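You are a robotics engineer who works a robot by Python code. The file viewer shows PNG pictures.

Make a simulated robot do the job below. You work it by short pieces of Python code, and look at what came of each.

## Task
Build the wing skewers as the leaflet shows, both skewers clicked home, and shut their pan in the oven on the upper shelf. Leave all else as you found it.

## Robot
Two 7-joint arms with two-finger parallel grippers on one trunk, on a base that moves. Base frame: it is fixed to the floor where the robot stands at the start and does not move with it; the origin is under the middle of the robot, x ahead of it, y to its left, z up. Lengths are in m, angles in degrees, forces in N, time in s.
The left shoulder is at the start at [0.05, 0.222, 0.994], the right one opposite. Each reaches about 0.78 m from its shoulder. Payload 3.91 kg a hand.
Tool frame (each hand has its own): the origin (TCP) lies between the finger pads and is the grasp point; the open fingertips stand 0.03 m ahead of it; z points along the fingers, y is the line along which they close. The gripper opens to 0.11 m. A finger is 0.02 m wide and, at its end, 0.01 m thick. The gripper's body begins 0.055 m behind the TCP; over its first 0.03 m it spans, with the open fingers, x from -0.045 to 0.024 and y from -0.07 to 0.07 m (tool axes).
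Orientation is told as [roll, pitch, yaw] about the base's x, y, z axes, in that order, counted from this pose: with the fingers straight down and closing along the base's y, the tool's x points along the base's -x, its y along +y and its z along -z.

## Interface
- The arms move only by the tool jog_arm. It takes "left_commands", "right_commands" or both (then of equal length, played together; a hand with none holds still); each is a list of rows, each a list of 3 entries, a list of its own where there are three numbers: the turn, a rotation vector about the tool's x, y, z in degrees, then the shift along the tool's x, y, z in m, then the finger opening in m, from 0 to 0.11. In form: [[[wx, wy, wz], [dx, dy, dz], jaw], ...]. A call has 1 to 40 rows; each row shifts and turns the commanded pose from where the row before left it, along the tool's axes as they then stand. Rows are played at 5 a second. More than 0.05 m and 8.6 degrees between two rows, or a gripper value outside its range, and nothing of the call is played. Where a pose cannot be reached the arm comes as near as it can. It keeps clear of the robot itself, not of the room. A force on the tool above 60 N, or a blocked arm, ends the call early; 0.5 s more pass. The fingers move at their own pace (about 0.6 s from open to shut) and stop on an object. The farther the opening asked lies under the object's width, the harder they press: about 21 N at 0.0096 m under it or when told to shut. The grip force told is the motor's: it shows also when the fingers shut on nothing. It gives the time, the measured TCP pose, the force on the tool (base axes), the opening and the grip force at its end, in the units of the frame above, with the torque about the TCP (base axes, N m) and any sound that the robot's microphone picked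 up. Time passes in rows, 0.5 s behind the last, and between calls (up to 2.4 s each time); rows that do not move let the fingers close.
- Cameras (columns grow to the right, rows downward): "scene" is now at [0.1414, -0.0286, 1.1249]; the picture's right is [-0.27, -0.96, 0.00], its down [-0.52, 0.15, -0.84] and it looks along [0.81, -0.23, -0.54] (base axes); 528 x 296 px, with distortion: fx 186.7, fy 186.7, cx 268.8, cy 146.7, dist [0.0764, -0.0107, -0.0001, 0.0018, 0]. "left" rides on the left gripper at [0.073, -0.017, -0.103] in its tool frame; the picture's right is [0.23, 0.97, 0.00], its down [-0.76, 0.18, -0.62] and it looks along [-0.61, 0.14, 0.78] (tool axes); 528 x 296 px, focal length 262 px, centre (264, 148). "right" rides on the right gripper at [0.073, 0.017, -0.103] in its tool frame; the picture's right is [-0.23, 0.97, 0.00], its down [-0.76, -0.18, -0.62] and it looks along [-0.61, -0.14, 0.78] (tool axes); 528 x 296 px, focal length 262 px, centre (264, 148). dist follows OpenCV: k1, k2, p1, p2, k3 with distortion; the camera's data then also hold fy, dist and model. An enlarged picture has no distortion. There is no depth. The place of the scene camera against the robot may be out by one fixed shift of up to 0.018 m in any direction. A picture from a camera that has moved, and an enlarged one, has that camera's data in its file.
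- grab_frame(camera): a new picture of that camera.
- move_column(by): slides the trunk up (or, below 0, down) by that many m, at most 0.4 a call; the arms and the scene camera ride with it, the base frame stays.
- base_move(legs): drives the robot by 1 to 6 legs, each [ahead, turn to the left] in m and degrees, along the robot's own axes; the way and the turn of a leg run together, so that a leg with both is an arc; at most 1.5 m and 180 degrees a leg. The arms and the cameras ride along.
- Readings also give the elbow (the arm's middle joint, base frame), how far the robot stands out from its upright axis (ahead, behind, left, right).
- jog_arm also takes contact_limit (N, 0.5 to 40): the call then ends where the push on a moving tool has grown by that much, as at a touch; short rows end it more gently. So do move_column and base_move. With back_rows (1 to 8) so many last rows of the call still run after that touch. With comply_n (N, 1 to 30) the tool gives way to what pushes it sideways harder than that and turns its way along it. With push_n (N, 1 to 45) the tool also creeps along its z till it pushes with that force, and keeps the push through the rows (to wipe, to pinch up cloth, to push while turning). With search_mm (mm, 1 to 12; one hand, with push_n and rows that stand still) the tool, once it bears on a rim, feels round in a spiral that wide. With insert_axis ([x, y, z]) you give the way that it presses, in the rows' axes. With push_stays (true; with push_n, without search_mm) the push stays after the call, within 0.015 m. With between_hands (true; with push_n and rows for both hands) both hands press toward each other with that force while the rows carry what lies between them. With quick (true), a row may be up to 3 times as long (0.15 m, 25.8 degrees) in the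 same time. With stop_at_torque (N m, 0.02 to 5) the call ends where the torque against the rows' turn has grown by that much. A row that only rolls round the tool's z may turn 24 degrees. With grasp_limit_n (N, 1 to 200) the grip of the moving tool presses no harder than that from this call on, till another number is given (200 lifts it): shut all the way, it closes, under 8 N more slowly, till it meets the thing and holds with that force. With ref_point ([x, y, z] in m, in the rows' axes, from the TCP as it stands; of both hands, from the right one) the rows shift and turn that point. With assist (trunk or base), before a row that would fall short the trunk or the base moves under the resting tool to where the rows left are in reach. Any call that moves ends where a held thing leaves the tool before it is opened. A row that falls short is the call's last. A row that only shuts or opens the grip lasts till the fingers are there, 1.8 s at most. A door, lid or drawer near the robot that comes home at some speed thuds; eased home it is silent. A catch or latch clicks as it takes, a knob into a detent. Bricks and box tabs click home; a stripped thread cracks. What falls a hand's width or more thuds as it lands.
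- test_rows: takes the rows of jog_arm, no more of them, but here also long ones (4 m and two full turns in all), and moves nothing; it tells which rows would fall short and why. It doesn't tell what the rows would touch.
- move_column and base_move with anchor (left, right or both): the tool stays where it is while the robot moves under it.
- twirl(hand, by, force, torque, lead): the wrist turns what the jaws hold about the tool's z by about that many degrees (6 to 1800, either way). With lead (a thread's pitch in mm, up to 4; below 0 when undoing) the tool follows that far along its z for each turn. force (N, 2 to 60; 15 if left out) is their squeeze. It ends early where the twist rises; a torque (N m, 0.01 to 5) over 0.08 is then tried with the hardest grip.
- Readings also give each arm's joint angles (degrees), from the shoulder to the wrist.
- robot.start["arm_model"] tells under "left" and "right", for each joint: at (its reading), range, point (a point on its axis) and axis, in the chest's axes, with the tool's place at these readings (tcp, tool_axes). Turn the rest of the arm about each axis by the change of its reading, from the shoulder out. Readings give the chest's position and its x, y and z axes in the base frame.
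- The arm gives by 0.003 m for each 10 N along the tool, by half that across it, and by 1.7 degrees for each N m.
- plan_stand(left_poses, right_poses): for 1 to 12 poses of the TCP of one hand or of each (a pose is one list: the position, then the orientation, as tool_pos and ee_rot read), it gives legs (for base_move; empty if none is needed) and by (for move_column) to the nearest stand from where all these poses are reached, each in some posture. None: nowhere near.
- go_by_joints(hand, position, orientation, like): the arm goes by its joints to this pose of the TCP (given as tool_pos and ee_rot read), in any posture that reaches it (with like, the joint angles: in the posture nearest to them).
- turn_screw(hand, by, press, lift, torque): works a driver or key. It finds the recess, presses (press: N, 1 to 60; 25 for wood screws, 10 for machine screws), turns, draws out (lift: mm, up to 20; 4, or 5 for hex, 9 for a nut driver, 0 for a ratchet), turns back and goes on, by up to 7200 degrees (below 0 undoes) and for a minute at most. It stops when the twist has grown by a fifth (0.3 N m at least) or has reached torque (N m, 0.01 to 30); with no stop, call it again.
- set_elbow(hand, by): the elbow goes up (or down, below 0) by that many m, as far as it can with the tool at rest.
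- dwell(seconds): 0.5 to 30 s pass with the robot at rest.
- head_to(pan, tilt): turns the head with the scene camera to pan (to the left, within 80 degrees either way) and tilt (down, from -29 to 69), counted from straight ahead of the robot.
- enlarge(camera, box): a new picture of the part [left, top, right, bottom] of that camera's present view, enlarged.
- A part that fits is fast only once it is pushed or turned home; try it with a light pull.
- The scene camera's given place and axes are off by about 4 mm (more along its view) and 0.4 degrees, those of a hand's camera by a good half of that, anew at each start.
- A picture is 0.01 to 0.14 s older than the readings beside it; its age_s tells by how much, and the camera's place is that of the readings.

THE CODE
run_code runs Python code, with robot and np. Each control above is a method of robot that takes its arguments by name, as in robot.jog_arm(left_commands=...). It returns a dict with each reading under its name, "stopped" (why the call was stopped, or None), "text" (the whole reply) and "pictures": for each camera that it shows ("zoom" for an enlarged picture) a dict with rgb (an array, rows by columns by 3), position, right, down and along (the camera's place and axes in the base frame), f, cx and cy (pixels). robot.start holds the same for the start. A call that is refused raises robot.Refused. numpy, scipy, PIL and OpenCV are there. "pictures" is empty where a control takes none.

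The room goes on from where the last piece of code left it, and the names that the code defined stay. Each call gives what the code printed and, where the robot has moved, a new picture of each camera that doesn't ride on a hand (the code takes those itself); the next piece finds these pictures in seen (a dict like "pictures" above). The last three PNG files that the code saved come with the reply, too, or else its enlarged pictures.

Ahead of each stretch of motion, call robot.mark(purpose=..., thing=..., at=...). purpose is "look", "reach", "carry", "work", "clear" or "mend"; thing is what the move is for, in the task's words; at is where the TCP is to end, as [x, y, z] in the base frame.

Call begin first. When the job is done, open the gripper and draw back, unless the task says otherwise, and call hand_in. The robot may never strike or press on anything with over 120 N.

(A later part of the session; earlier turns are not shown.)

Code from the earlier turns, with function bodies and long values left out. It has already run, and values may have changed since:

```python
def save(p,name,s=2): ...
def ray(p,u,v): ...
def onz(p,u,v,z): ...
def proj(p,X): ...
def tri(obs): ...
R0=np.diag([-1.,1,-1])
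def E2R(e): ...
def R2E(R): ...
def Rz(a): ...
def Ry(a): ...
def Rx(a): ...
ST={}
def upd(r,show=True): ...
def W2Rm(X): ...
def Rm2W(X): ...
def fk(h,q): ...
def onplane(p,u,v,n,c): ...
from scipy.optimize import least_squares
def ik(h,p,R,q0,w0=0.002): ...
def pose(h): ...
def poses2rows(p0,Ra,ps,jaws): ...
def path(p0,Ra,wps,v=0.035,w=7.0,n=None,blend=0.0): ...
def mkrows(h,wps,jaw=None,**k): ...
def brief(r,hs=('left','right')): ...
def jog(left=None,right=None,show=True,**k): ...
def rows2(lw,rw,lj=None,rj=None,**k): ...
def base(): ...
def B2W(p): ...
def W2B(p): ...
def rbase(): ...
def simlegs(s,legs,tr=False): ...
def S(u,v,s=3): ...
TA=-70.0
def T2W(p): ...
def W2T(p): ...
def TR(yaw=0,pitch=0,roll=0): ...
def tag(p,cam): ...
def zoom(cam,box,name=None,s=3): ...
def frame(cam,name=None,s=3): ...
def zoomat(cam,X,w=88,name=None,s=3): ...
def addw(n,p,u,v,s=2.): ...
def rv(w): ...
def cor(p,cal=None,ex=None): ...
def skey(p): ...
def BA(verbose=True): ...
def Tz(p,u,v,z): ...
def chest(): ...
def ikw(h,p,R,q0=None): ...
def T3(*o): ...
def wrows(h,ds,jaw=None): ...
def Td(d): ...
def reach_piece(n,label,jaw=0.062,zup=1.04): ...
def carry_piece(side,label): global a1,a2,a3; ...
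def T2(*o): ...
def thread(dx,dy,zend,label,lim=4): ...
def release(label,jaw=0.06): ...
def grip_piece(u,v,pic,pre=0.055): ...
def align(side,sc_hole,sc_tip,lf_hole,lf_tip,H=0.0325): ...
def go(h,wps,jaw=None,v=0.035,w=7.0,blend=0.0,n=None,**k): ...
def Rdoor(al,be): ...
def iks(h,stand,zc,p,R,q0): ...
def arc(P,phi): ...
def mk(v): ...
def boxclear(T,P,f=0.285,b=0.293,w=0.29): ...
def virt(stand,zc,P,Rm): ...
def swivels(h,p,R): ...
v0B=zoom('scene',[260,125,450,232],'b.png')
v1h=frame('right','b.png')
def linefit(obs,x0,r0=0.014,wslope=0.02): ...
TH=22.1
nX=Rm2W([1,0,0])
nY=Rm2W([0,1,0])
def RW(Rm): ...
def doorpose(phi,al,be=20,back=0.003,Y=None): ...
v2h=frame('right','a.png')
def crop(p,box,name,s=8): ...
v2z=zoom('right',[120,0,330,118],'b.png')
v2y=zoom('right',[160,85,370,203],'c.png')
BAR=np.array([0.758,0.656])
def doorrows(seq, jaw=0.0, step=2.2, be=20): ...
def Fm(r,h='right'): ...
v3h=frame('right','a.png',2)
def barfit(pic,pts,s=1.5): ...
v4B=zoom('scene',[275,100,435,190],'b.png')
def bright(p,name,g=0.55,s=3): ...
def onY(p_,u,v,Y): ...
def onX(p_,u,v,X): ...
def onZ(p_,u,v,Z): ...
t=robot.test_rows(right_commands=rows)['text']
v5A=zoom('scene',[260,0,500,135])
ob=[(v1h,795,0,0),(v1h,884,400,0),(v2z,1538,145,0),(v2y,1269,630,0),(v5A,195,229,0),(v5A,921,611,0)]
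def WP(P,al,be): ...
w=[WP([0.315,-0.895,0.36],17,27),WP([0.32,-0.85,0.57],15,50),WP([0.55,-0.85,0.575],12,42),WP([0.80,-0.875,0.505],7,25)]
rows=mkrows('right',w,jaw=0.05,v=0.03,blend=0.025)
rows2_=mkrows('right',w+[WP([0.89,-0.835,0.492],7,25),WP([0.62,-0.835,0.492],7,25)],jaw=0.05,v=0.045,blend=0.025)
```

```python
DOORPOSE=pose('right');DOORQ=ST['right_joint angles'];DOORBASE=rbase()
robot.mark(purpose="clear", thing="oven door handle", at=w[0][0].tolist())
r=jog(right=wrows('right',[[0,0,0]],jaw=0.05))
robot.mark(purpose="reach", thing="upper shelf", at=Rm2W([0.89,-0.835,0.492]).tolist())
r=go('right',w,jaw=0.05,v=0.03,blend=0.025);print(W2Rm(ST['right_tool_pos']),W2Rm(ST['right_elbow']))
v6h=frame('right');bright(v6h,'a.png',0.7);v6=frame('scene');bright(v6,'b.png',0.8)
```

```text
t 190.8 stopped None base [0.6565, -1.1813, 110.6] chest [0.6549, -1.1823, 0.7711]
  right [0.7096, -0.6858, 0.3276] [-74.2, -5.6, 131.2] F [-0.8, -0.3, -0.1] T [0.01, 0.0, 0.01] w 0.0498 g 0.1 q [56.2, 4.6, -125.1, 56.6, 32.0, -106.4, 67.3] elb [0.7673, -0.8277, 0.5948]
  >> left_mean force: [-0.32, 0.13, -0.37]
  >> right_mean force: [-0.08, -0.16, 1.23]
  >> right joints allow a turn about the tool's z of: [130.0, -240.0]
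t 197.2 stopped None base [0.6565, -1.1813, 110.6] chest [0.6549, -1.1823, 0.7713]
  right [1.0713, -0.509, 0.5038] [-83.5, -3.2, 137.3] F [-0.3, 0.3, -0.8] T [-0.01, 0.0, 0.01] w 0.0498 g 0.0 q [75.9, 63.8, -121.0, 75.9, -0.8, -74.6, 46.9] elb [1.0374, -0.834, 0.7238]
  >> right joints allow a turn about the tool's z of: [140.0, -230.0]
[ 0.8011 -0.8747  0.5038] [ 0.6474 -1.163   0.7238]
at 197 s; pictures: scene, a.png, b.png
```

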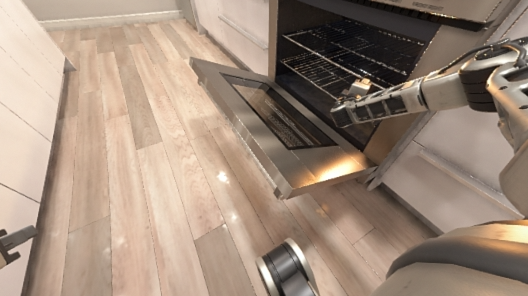

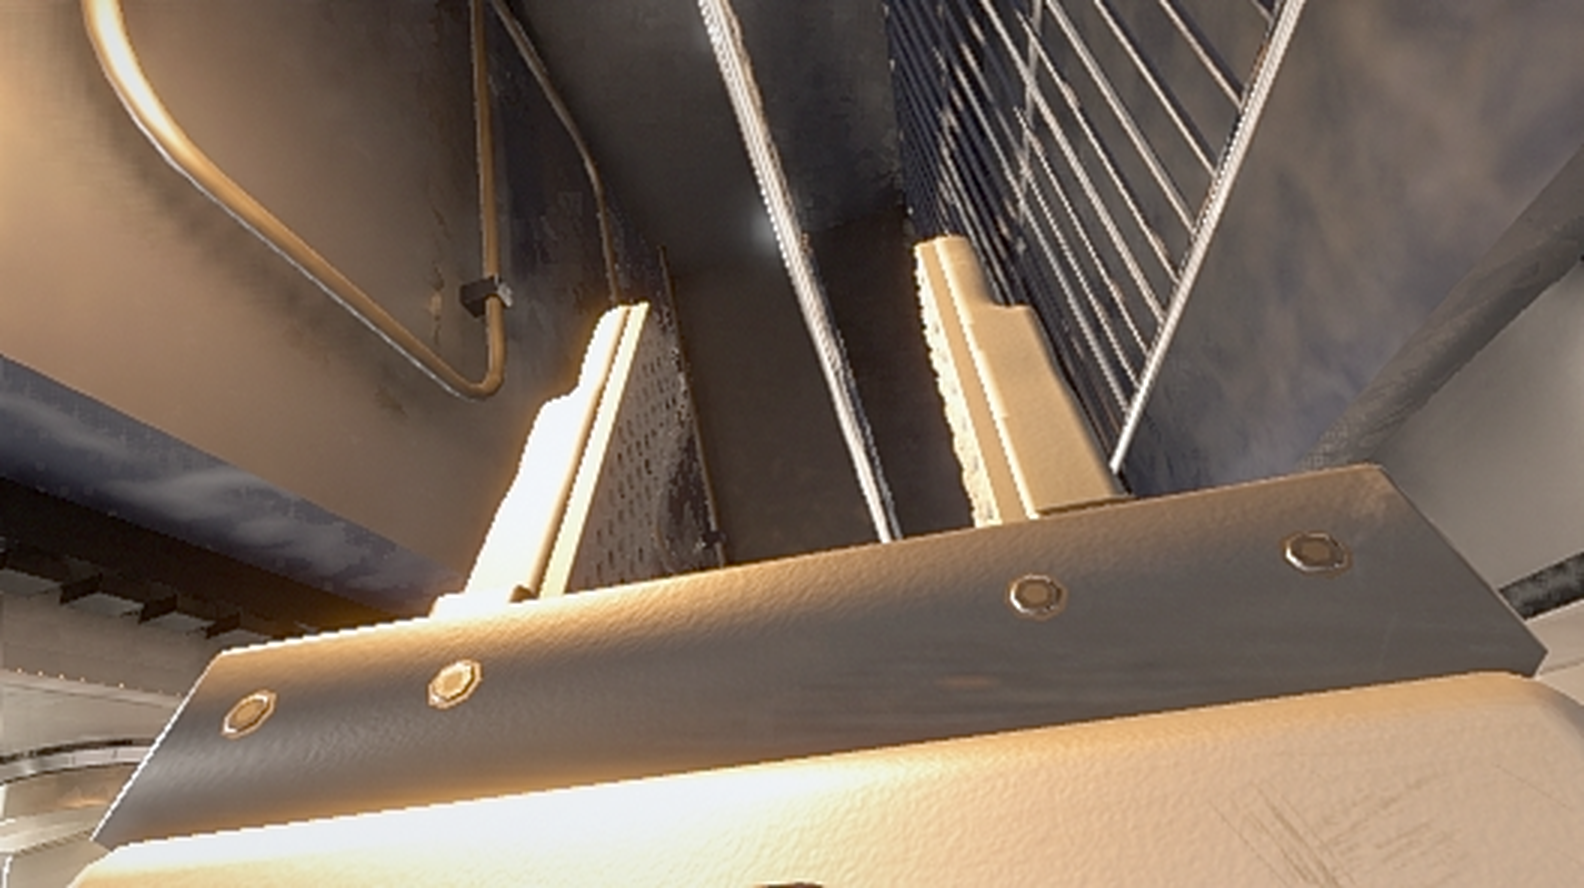

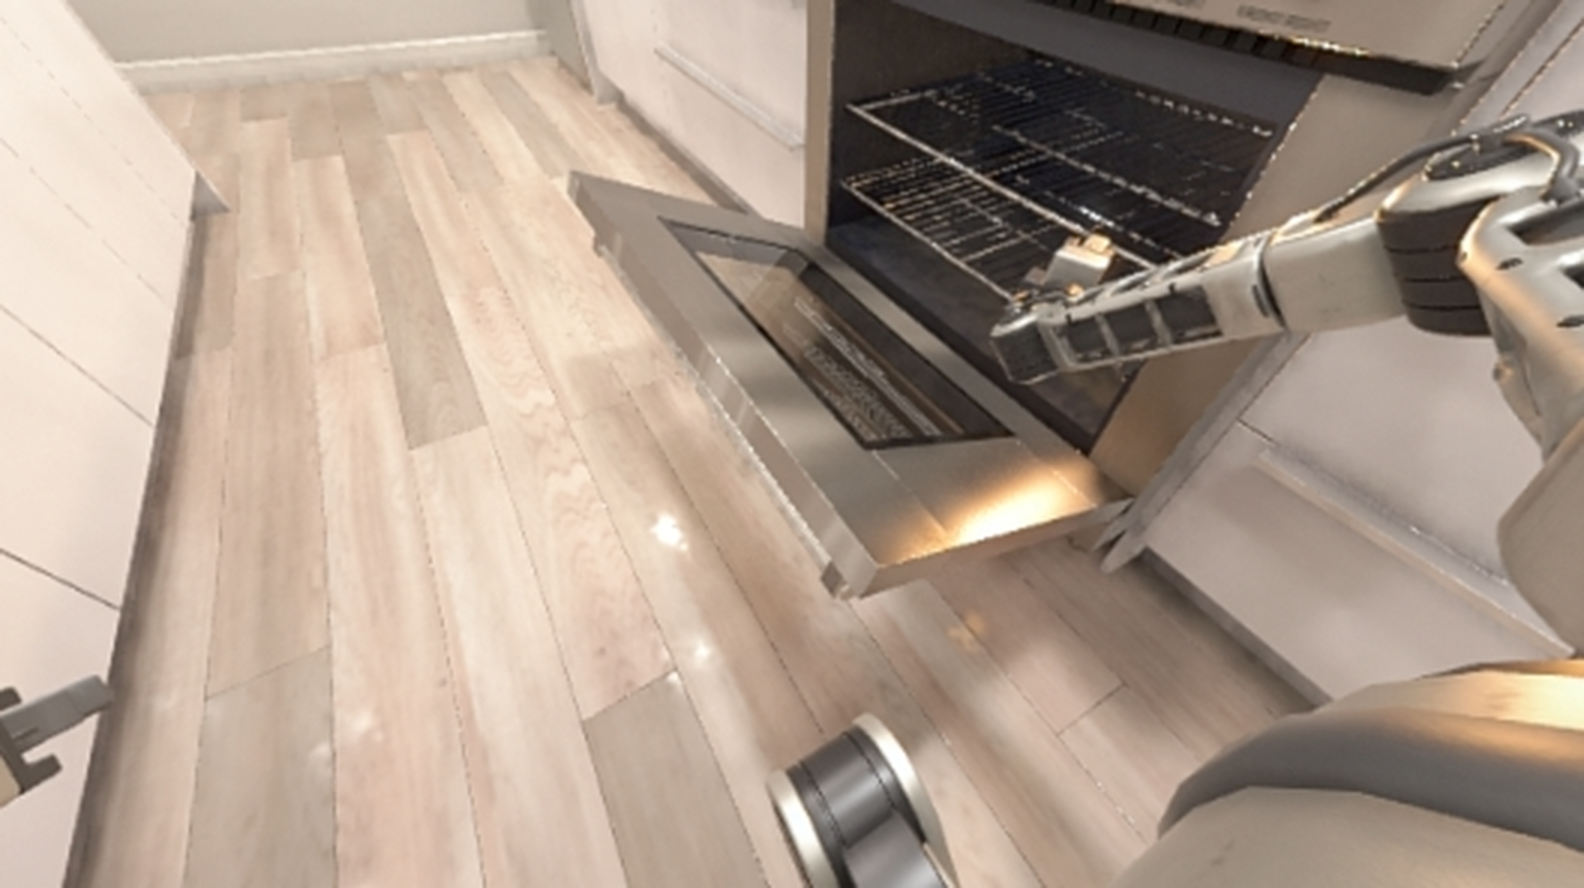

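```python
x,f_=linefit([(v6h,713,0,0),(v6h,888,535,0),(v2z,1538,145,0),(v2y,1269,630,0),(v5A,195,229,0),(v5A,921,611,0),(v1h,795,0,0),(v1h,884,400,0)],[0.9,0.5]);print(x,f_)
print(linefit([(v6h,1296,0,0),(v6h,1117,465,0),(v5A,183,393,0),(v5A,808,812,0),(v2h,1213,5,0),(v2h,1138,340,0)],[0.9,0.36]))
RACK=x[:2].copy();assert abs(RACK[0]-0.895)<0.015 and abs(RACK[1]-0.495)<0.012
r=go('right',[WP([RACK[0]-0.014,-0.835,RACK[1]+0.002],6,25)],jaw=0.035,v=0.02);print(W2Rm(ST['right_tool_pos']))
v7h=frame('right');bright(v7h,'a.png',0.7)
```

```text
[ 0.8977  0.4968 -0.0148  0.014 ] [ 0.9 -1.3 -1.3  1.3 -5.1 -0.9  1.3  4.9 -0.7  0. ]
(array([ 0.8995,  0.3548, -0.0162,  0.014 ]), array([ 1.4,  3. , -2. , -1.7, -0.5, -0.2, -0.8,  0. ]))
t 199.1 stopped None base [0.6565, -1.1813, 110.6] chest [0.6549, -1.1823, 0.7713]
  right [1.1326, -0.4411, 0.4987] [-84.0, -2.4, 136.8] F [0.1, 0.8, 0.4] T [0.01, 0.0, -0.01] w 0.0352 g 0.0 q [68.3, 52.5, -118.1, 40.6, 2.0, -52.0, 48.0] elb [0.9965, -0.8089, 0.6876]
  >> right joints allow a turn about the tool's z of: [130.0, -230.0]
[ 0.8834 -0.8348  0.4987]
at 199 s; pictures: scene, a.png
```

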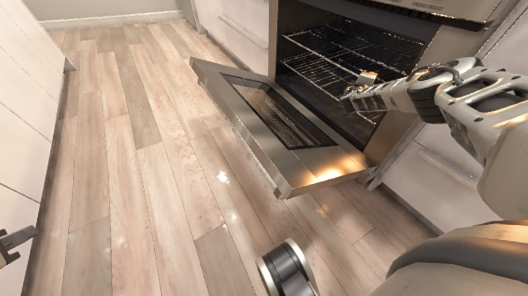

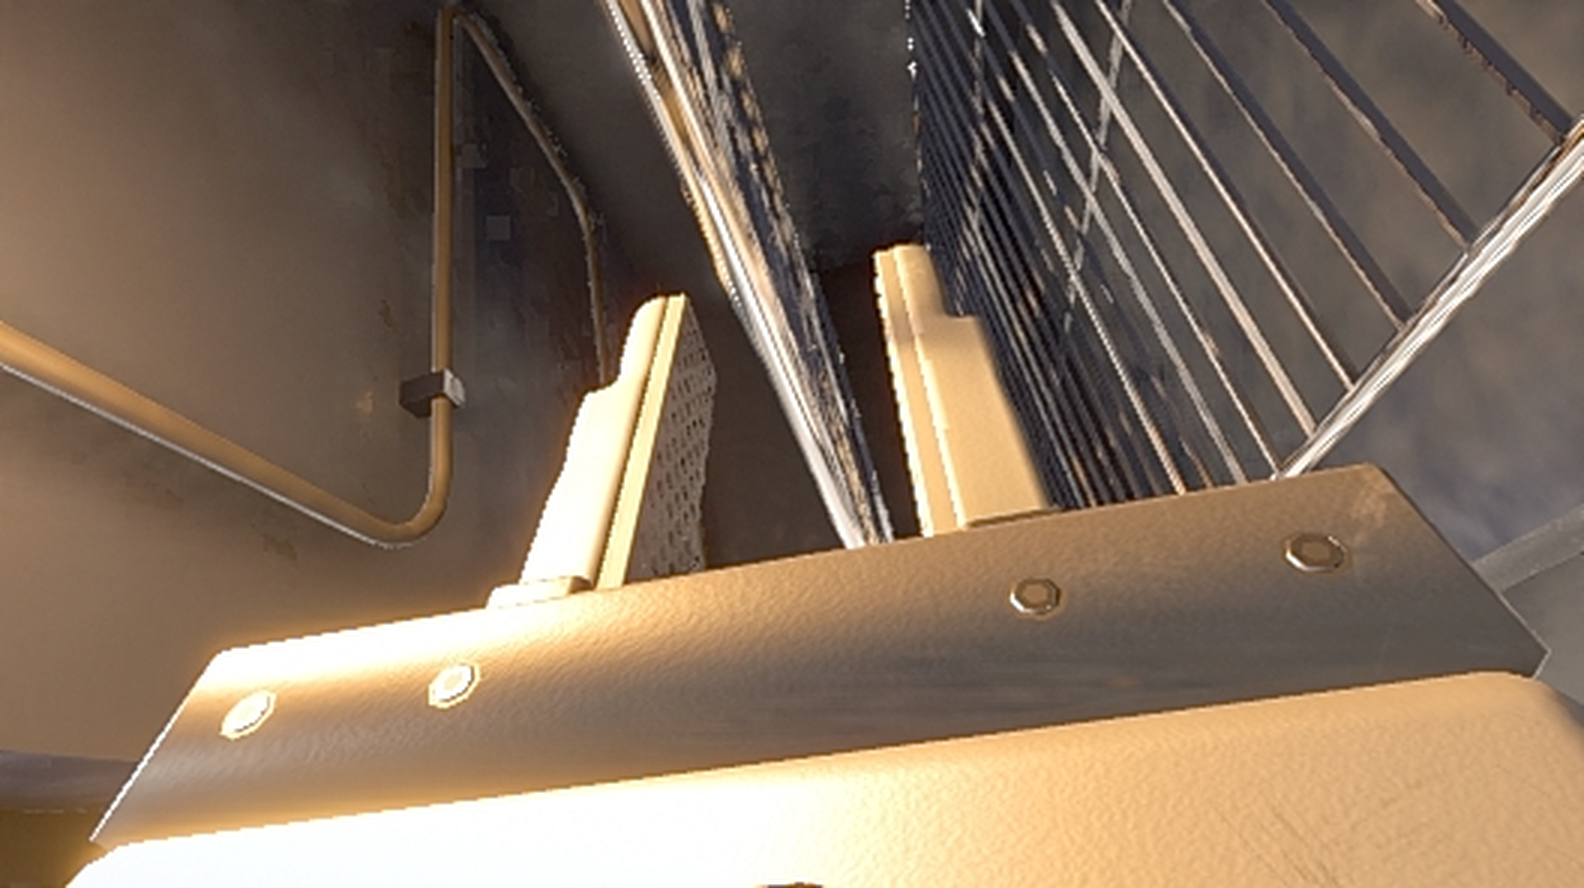

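```python
print('lower',linefit([(v6h,1296,0,0),(v6h,1117,465,0),(v7h,1580,145,0),(v7h,1290,472,0)],[0.9,0.36]))
x,f_=linefit([(v7h,622,0,0),(v7h,852,545,0),(v2z,1538,145,0),(v2y,1269,630,0),(v6h,713,0,0),(v6h,888,535,0)],[0.9,0.5]);print(x,f_)
print('element',linefit([(v6h,200,170,0),(v6h,440,370,0),(v7h,0,340,0),(v7h,350,516,0)],[0.95,0.65]),W2Rm(T3((v6h,490,390),(v7h,425,525))[0]),W2Rm(T3((v6h,505,295),(v7h,456,388))[0]))
print('camera',W2Rm(v7h['position']))
```

```text
lower (array([ 0.9008,  0.3545, -0.0052,  0.014 ]), array([ 0.2, -0.2, -0.2,  0.3, -0.3,  0. ]))
[ 0.8926  0.4979 -0.0015  0.014 ] [ 1.4  1.1  0.5 -0.  -0.3 -2.5 -0.1  0. ]
element (array([0.9468, 0.6536, 0.0026, 0.014 ]), array([ 0.1, -0.1,  0. , -0. ,  0.1,  0. ])) [ 0.9572 -0.7046  0.6516] [ 1.0338 -0.6803  0.6539]
camera [ 0.8192 -0.9442  0.4899]
at 199 s; pictures: none, as the robot has not moved
```

```python
r=jog(right=wrows('right',[Rm2W([0.004,0,-0.001])],jaw=0.025)+wrows('right',[[0,0,0]],jaw=0.0))
robot.mark(purpose="work", thing="upper shelf", at=Rm2W([0.64,-0.835,0.498]).tolist())
r=jog(right=wrows('right',[Rm2W([-0.005,0,0])]*8),contact_limit=22);print(Fm(r),W2Rm(ST['right_tool_pos']))
v8h=frame('right');bright(v8h,'a.png',0.7,2)
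```

```text
t 199.7 stopped None base [0.6565, -1.1814, 110.6] chest [0.6546, -1.1828, 0.7714]
  right [1.1364, -0.4418, 0.5] [-85.7, -2.0, 136.7] F [-2.8, -3.7, 5.3] T [0.22, -0.52, -0.08] w 0.009 g 20.8 q [67.4, 51.7, -118.1, 38.5, 1.2, -52.1, 49.0] elb [0.9888, -0.8087, 0.6837]
  >> right joints allow a turn about the tool's z of: [130.0, -230.0]
t 201.7 stopped None base [0.6565, -1.1813, 110.6] chest [0.6549, -1.1823, 0.7713]
  right [1.1034, -0.4551, 0.4995] [-85.8, -1.9, 136.5] F [4.4, 4.1, 0.3] T [0.37, -0.52, 0.01] w 0.009 g 20.8 q [69.8, 54.6, -117.2, 51.1, 0.1, -61.5, 46.8] elb [1.0033, -0.8156, 0.6984]
  >> right joints allow a turn about the tool's z of: [140.0, -230.0]
[5.6 2.1 0.3] [ 0.8511 -0.8368  0.4995]
at 202 s; pictures: scene, a.png
```

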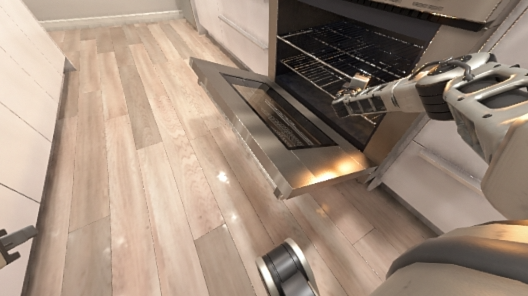

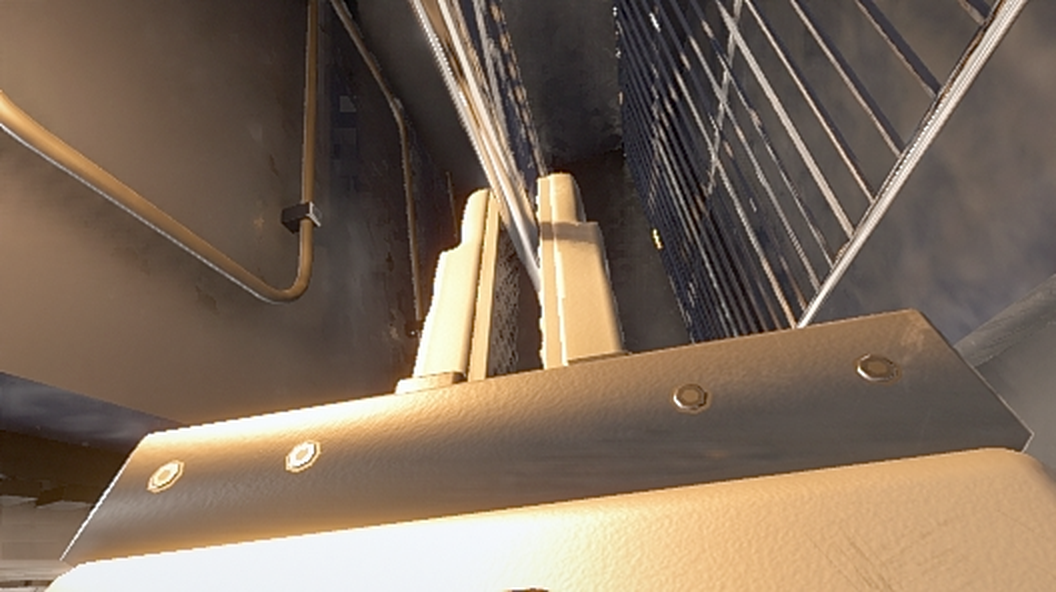

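```python
r=jog(right=wrows('right',[Rm2W([-0.008,0,0])]*30),contact_limit=10);print(Fm(r),W2Rm(ST['right_tool_pos']),W2Rm(ST['right_elbow']))
v9h=frame('right');bright(v9h,'a.png',0.7,2);v9=frame('scene');bright(v9,'b.png',0.8)
```

```text
t 210.9 stopped stopped in row 27 (right hand): the force on the tool changed by as much as was asked; the commanded pose now lies on the row's line, as far along as the tool got base [0.6564, -1.1814, 110.6] chest [0.6548, -1.1821, 0.7714]
  right [0.9082, -0.5352, 0.4999] [-85.6, -2.0, 136.7] F [-4.2, -1.1, -5.1] T [0.35, -0.37, -0.08] w 0.0091 g 21.0 q [73.6, 46.8, -116.7, 82.7, 4.9, -99.0, 43.2] elb [0.9629, -0.7927, 0.6994]
  >> right joints allow a turn about the tool's z of: [180.0, -230.0]
  >> stopped in row 27 (right hand): the force on the tool changed by as much as was asked; the commanded pose now lies on the row's line, as far along as the tool got
[-4.3  0.6 -5.1] [ 0.6401 -0.8376  0.4999] [ 0.5939 -1.0967  0.6994]
at 211 s; pictures: scene, a.png, b.png
```

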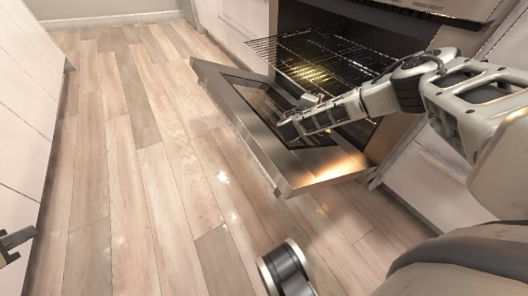

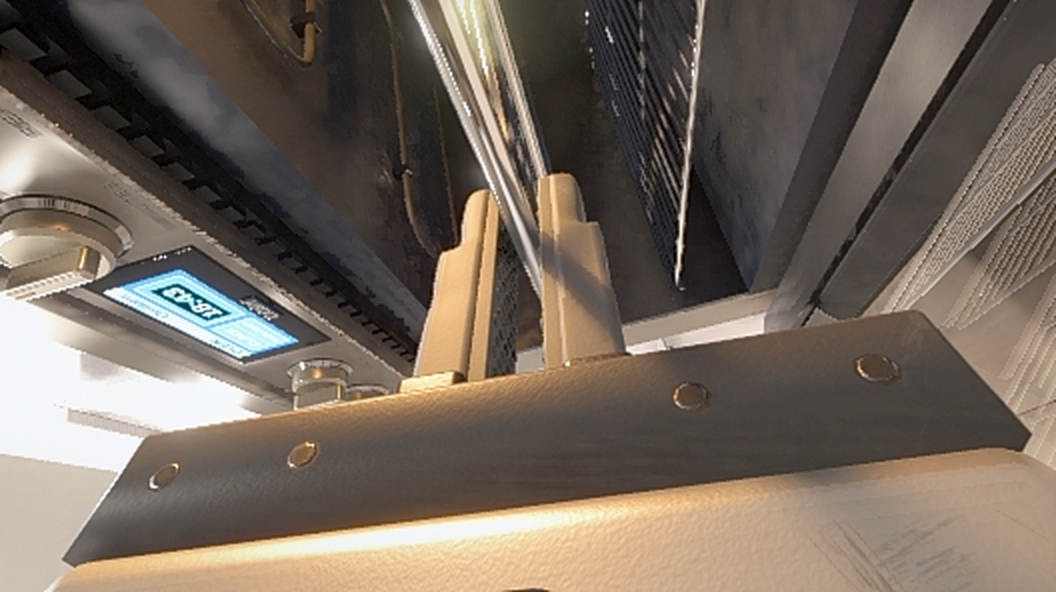

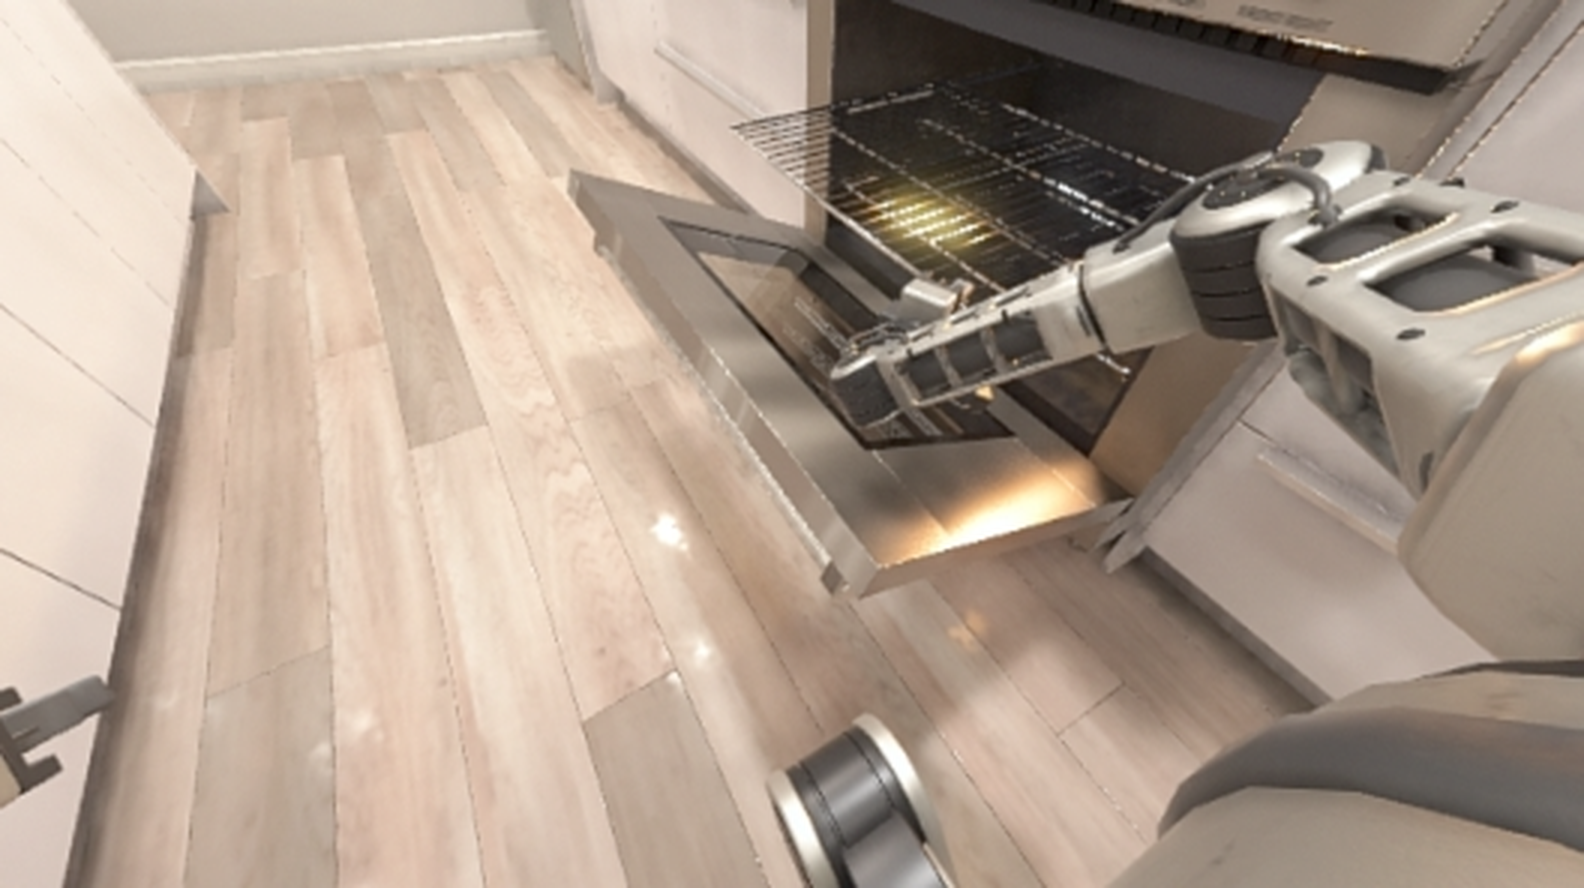

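```python
import re
def RB(e): return Rz(base()[1])@E2R(e)
def probe(pre,a,b,n=26,e=[0,0,0]):
    p0,Ra=pose('left');ps=[(B2W(q),RB(e)) for q in pre]+[(B2W(np.array(a)+(np.array(b)-a)*t),RB(e)) for t in np.linspace(0,1,n)]
    t=robot.test_rows(left_commands=poses2rows(p0,Ra,ps,[0.0]*len(ps)))['text']
    m=re.search(r'row (\d+)',t)
    print(W2B(ps[int(m.group(1))-1][0]).round(3) if m else None, t[t.find('('):][:90])
for x_,z_ in [(0.0,0.12),(0.08,0.08),(0.0,0.2),(0.15,0.33),(-0.15,0.12)]:
    probe([[0.3,0.4,0.35]],[x_,0.44,z_],[x_,0.19,z_])
for y_,z_ in [(0.22,0.12),(0.13,0.35),(0.13,0.15)]:
    probe([[0.36,0.25,0.4]],[0.36,y_,z_],[0.06,y_,z_])
```

```text
[0.   0.35 0.12] (row 11: the arm would meet the robot's body; short by 0.005 m and 0.0 degrees; no clear p
[0.08 0.35 0.08] (row 11: the arm would meet the robot's body; short by 0.011 m and 0.0 degrees; no clear p
[0.   0.35 0.2 ] (row 11: the arm would meet the robot's body; short by 0.004 m and 0.0 degrees; no clear p
[0.15 0.32 0.33] (row 14: the arm would meet the robot's body; short by 0.006 m and 0.0 degrees; no clear p
[-0.15  0.32  0.12] (row 14: the arm would meet the robot's body; short by 0.008 m and 0.0 degrees; no clear p
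[0.324 0.22  0.12 ] (row 5: the arm would meet the robot's body; short by 0.003 m and 0.0 degrees; no clear po
[0.3  0.13 0.35] (row 7: the arm would meet the robot's body; short by 0.013 m and 0.0 degrees; no clear po
[0.36 0.13 0.15] (row 2: the arm would meet the robot's body; short by 0.093 m and 0.0 degrees; no clear po
at 211 s; pictures: scene
```

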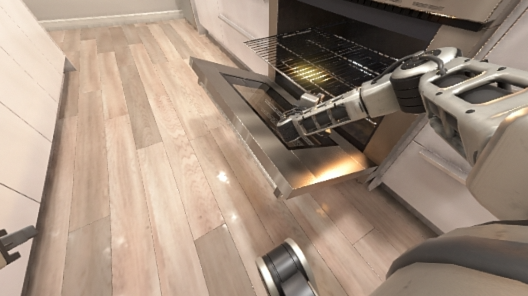

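```python
RACKOUT=W2Rm(ST['right_tool_pos'])
def Rgrip(h,pitch=35,lean=10): return Rx(-lean if h=='left' else lean)@Ry(-pitch)@R0
zc=ST['chest position'][2];Rb=Rz(base()[1])
rw=[WP([0.575,-0.85,0.507],6,27),WP([0.52,-0.87,0.60],20,35),(B2W([0.41,-0.14,zc-0.19]),Rb@Rgrip('right'))]
lw=[(B2W([0.41,0.14,zc-0.19]),Rb@Rgrip('left'))]
L,Rr=rows2(lw,rw,lj=0.02,rj=0.03,v=0.028,blend=0.02)
for row in Rr[len(Rr)//2:]: row[2]=0.02
print(len(L),robot.test_rows(left_commands=L,right_commands=Rr)['text'])
PANC=T2W([0.4253,0.0683,0.85]);PANA=TA+4.2
g_=W2Rm(PANC-Rz(PANA)@[0.50,0,0]);goal=np.array([g_[0],g_[1],PANA-TH+360]);s0=rbase();print(goal)
def mk(v): return [[-v[0],v[2]],[v[1],goal[2]-s0[2]-v[2]]]
sol=least_squares(lambda v:np.r_[(simlegs(s0,mk(v))-goal)[:2],(v[2]-95)*1e-3],[0.4,0.8,95]).x
legs=[[round(float(a),3),round(float(b),1)] for a,b in mk(sol)];print(legs)
FOOT=np.array([(0.215,0.19),(0.11,0.275),(-0.11,0.275),(-0.295,0.24),(-0.295,-0.24),(-0.11,-0.275),(0.11,-0.275),(0.215,-0.19),(0.215,0.19)])
FOOTP=np.vstack([np.linspace(a,b,8) for a,b in zip(FOOT[:-1],FOOT[1:])])
BOX=dict(door=(0.37,0.9,-1.072,-0.15),island=(-1.3,-0.325,-1.275,0.9),cab=(0.875,1.5,-3,-1.07),leg=(0.0,0.05,-2.44,-2.38))
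def clear(T,pts=FOOTP):
    out={}
    for n,(x0,x1,y0,y1) in BOX.items():
        m=9
        for x,y,a in T:
            P=pts@Rz(a)[:2,:2].T+[x,y];m=min(m,np.hypot(np.maximum(np.maximum(x0-P[:,0],P[:,0]-x1),0),np.maximum(np.maximum(y0-P[:,1],P[:,1]-y1),0)).min())
        out[n]=round(float(m),3)
    return out
T=simlegs(s0,legs,True);print(clear(T),clear(T,np.array([(0.45,0.17),(0.33,0.24),(0.1,0.42),(0.45,-0.17),(0.15,-0.55)])))
```

```text
20 every row is in reach
[ -0.1276  -2.0283 272.1   ]
[[-0.276, 95.0], [0.771, 88.6]]
{'door': 0.065, 'island': 0.204, 'cab': 0.226, 'leg': 0.142} {'door': 0.0, 'island': 0.0, 'cab': 0.17, 'leg': 0.006}
at 211 s; pictures: scene
```

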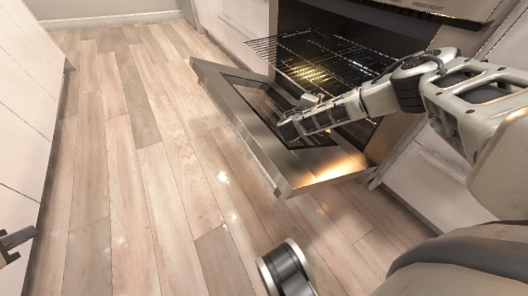

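```python
robot.mark(purpose="clear", thing="upper shelf", at=rw[-1][0].tolist())
r=jog(right=wrows('right',[[0,0,0]],jaw=0.03),show=False)
L,Rr=rows2(lw,rw,lj=0.02,rj=0.03,v=0.028,blend=0.02)
for row in Rr[len(Rr)//2:]: row[2]=0.02
r=jog(left=L,right=Rr);print(r['stands out'],W2B(ST['left_elbow']),W2B(ST['right_elbow']))
v10=frame('scene');bright(v10,'b.png',0.8);v10A=zoom('scene',[230,10,440,128]);bright(v10A,'a.png',0.7)
```

```text
t 216.1 stopped None base [0.6565, -1.1813, 110.6] chest [0.6549, -1.1823, 0.7706]
  left [0.3801, -0.8457, 0.5801] [-12.2, -34.2, 117.7] F [0.6, 0.4, -0.1] T [0.01, 0.02, 0.04] w 0.02 g 0.0 q [20.0, 9.1, -18.2, 135.0, 12.3, -114.2, 31.4] elb [0.3504, -1.1167, 0.4993]
  right [0.6486, -0.7479, 0.5923] [14.0, -33.9, 102.9] F [0.6, 0.2, 0.2] T [0.03, 0.01, -0.02] w 0.0195 g 0.0 q [69.7, 54.7, -74.0, 136.0, 48.9, -81.0, 83.1] elb [0.9982, -0.8095, 0.7078]
  >> left joints allow a turn about the tool's z of: [260.0, 0.0]
  >> right joints allow a turn about the tool's z of: [140.0, -290.0]
[0.437, 0.293, 0.321, 0.518] [0.1682 0.2638 0.4993] [ 0.2278 -0.4507  0.7078]
at 216 s; pictures: scene, b.png, a.png
```

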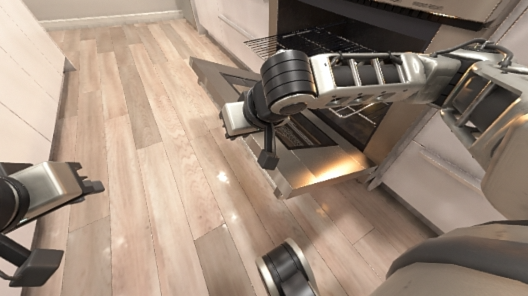

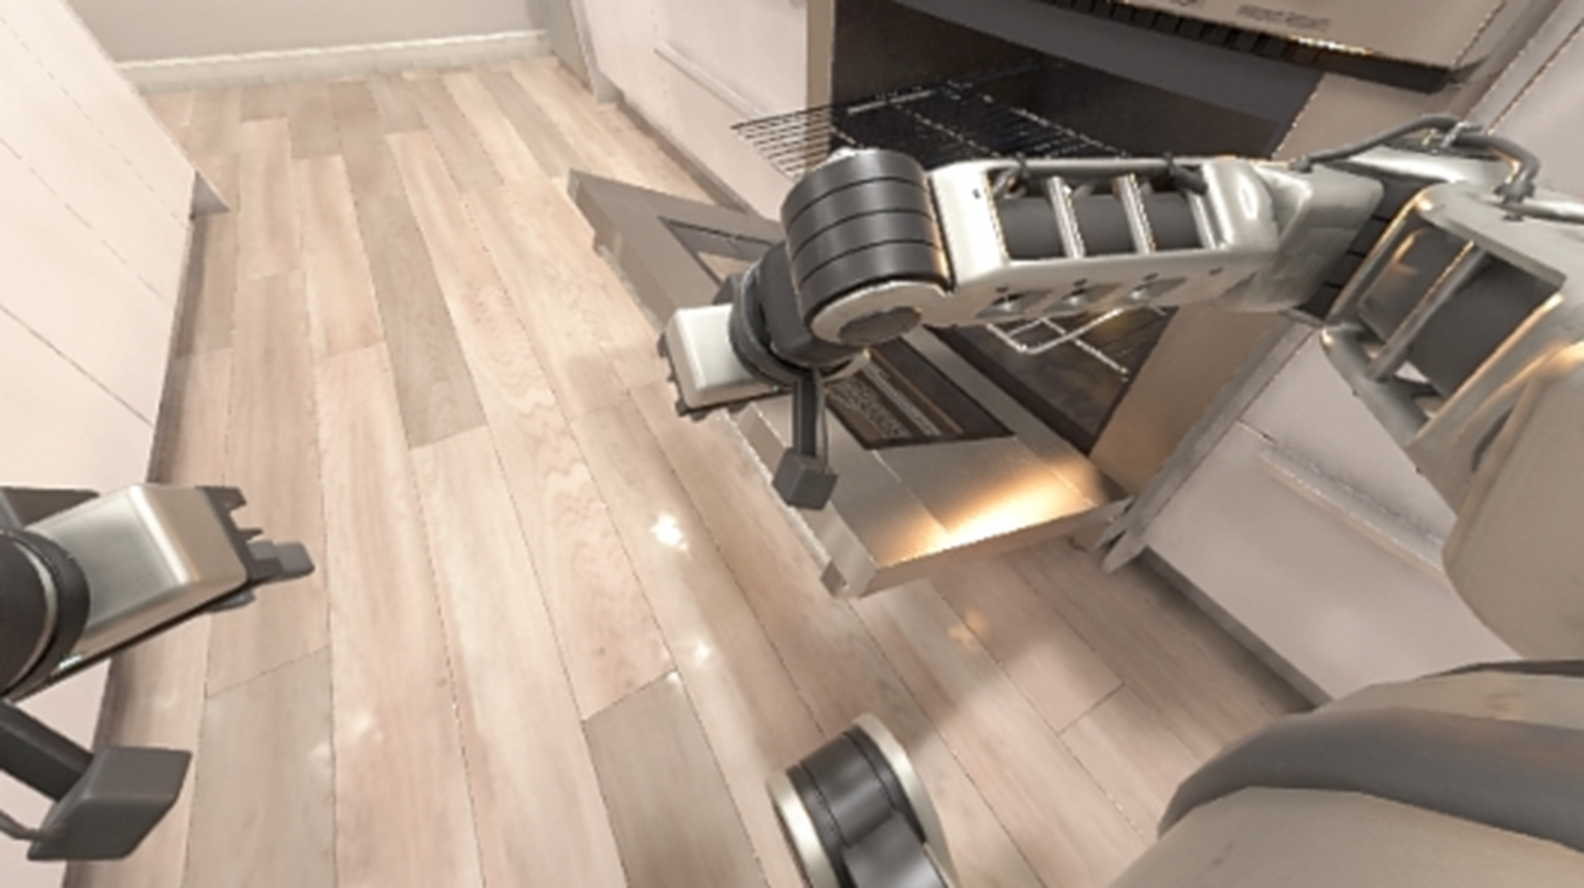

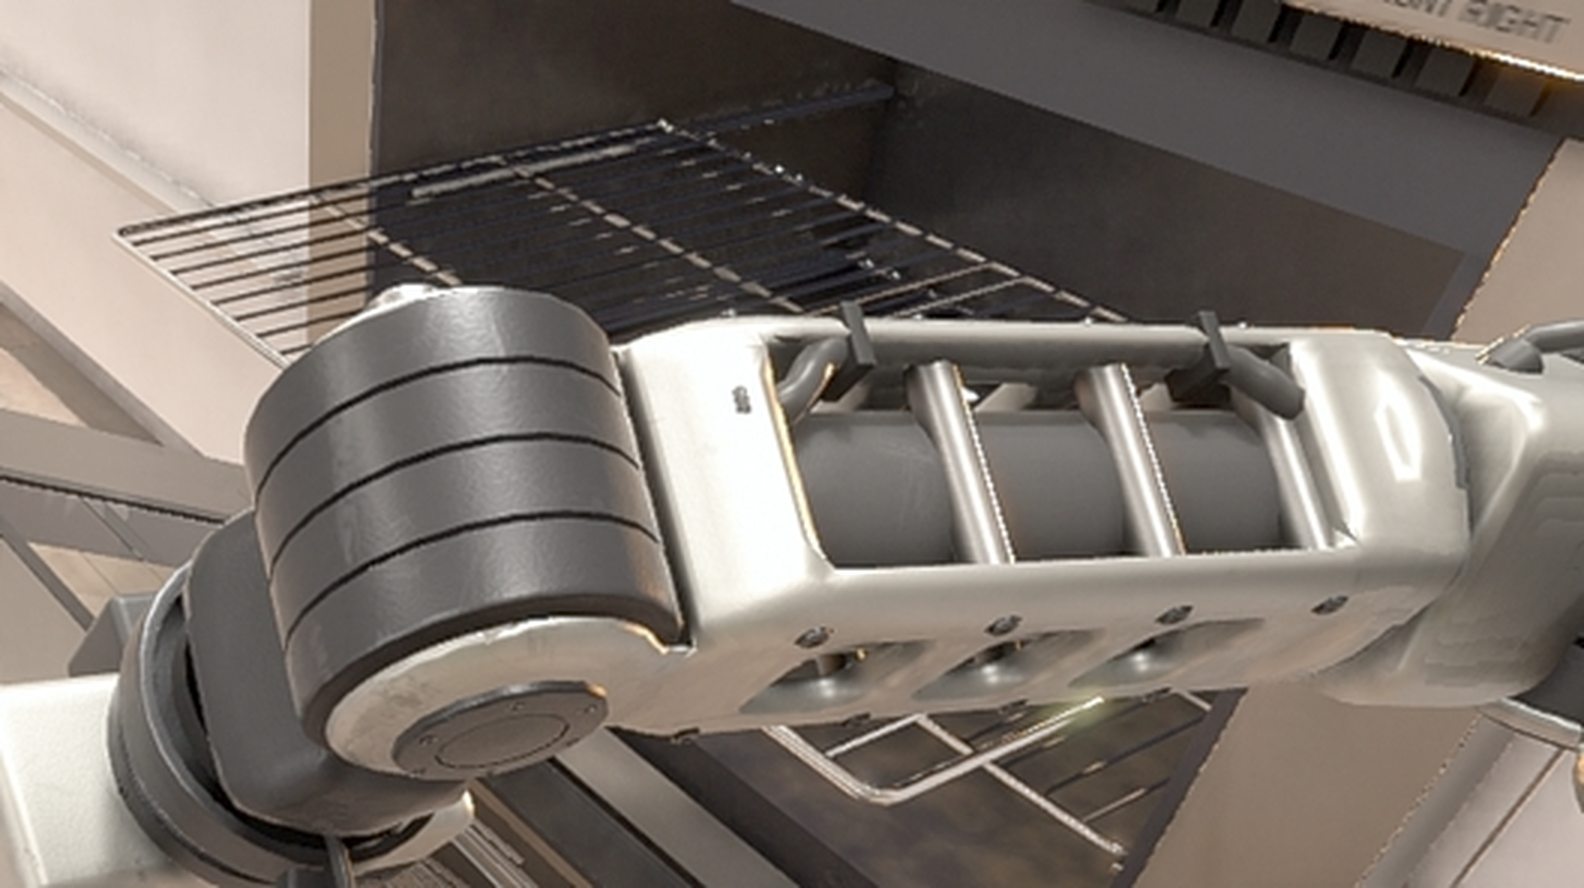

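```python
robot.mark(purpose="reach", thing="pan", at=(PANC+[0,0,0.035]).tolist())
r=upd(robot.move_column(by=0.40),False)
r=upd(robot.set_elbow(hand='right',by=-0.17),False);brief(r);print(r['stands out'],W2B(ST['left_elbow']),W2B(ST['right_elbow']))
s0=rbase();sol=least_squares(lambda v:np.r_[(simlegs(s0,mk(v))-goal)[:2],(v[2]-95)*1e-3],[0.4,0.8,95]).x
legs=[[round(float(a),3),round(float(b),1)] for a,b in mk(sol)];T=simlegs(s0,legs,True)
so_=r['stands out'];c=clear(T,np.array([(0.44,0.15),(0.33,0.23),(0.2,so_[2]),(0.44,-0.15),(0.33,-0.25),(0.22,-so_[3]),(0.1,-so_[3])]));print(legs,c)
if c['island']>0.04 and c['cab']>0.04:
    r=upd(robot.base_move(legs=legs),False);brief(r);print(rbase(),goal)
    r=upd(robot.head_to(pan=0,tilt=48),False)
    w0=zoomat('scene',PANC+[0,0,0.04],150,'a.png');w0l=frame('left','b.png');w0r=frame('right','c.png')
```

```text
t 223.3 stopped None base [0.6565, -1.1813, 110.6] chest [0.6555, -1.1824, 1.17]
  left [0.3796, -0.8465, 0.9818] [-12.2, -34.1, 117.7] F [0.4, 0.5, -0.6] T [-0.01, 0.0, -0.03] w 0.02 g 0.1 q [19.7, 9.3, -18.2, 135.0, 12.4, -113.9, 31.5] elb [0.3512, -1.1203, 0.9005]
  right [0.6468, -0.7484, 0.9922] [13.8, -33.9, 102.9] F [0.0, 0.0, -0.4] T [-0.01, 0.01, 0.0] w 0.0195 g 0.1 q [28.1, 27.3, -26.4, 136.0, 30.3, -108.1, 50.9] elb [0.919, -0.8791, 0.9419]
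[0.437, 0.293, 0.323, 0.419] [0.1645 0.2643 0.9005] [ 0.1905 -0.352   0.9419]
[[-0.276, 95.0], [0.771, 88.6]] {'door': 0.0, 'island': 0.068, 'cab': 0.298, 'leg': 0.0}
t 231.8 stopped None base [0.637, -1.9319, -66.7] chest [0.6332, -1.9307, 1.17]
  left [0.9249, -2.2551, 0.9812] [-12.1, -34.1, -59.5] F [0.7, -0.8, 0.1] T [0.01, 0.0, -0.01] w 0.02 g 0.1 q [19.8, 9.3, -18.3, 134.9, 12.4, -113.9, 31.5] elb [0.9412, -1.9774, 0.8989]
  right [0.6615, -2.3657, 0.9922] [13.8, -34.0, -74.3] F [0.7, -0.1, 0.0] T [0.01, 0.0, -0.03] w 0.0195 g 0.0 q [28.3, 27.5, -26.7, 136.1, 30.2, -108.1, 51.1] elb [0.3884, -2.2487, 0.9427]
  >> cut short: leg 1, 2
[ -0.1366  -2.0296 -88.8   ] [ -0.1276  -2.0283 272.1   ]
at 233 s; pictures: scene, a.png, b.png, c.png
```

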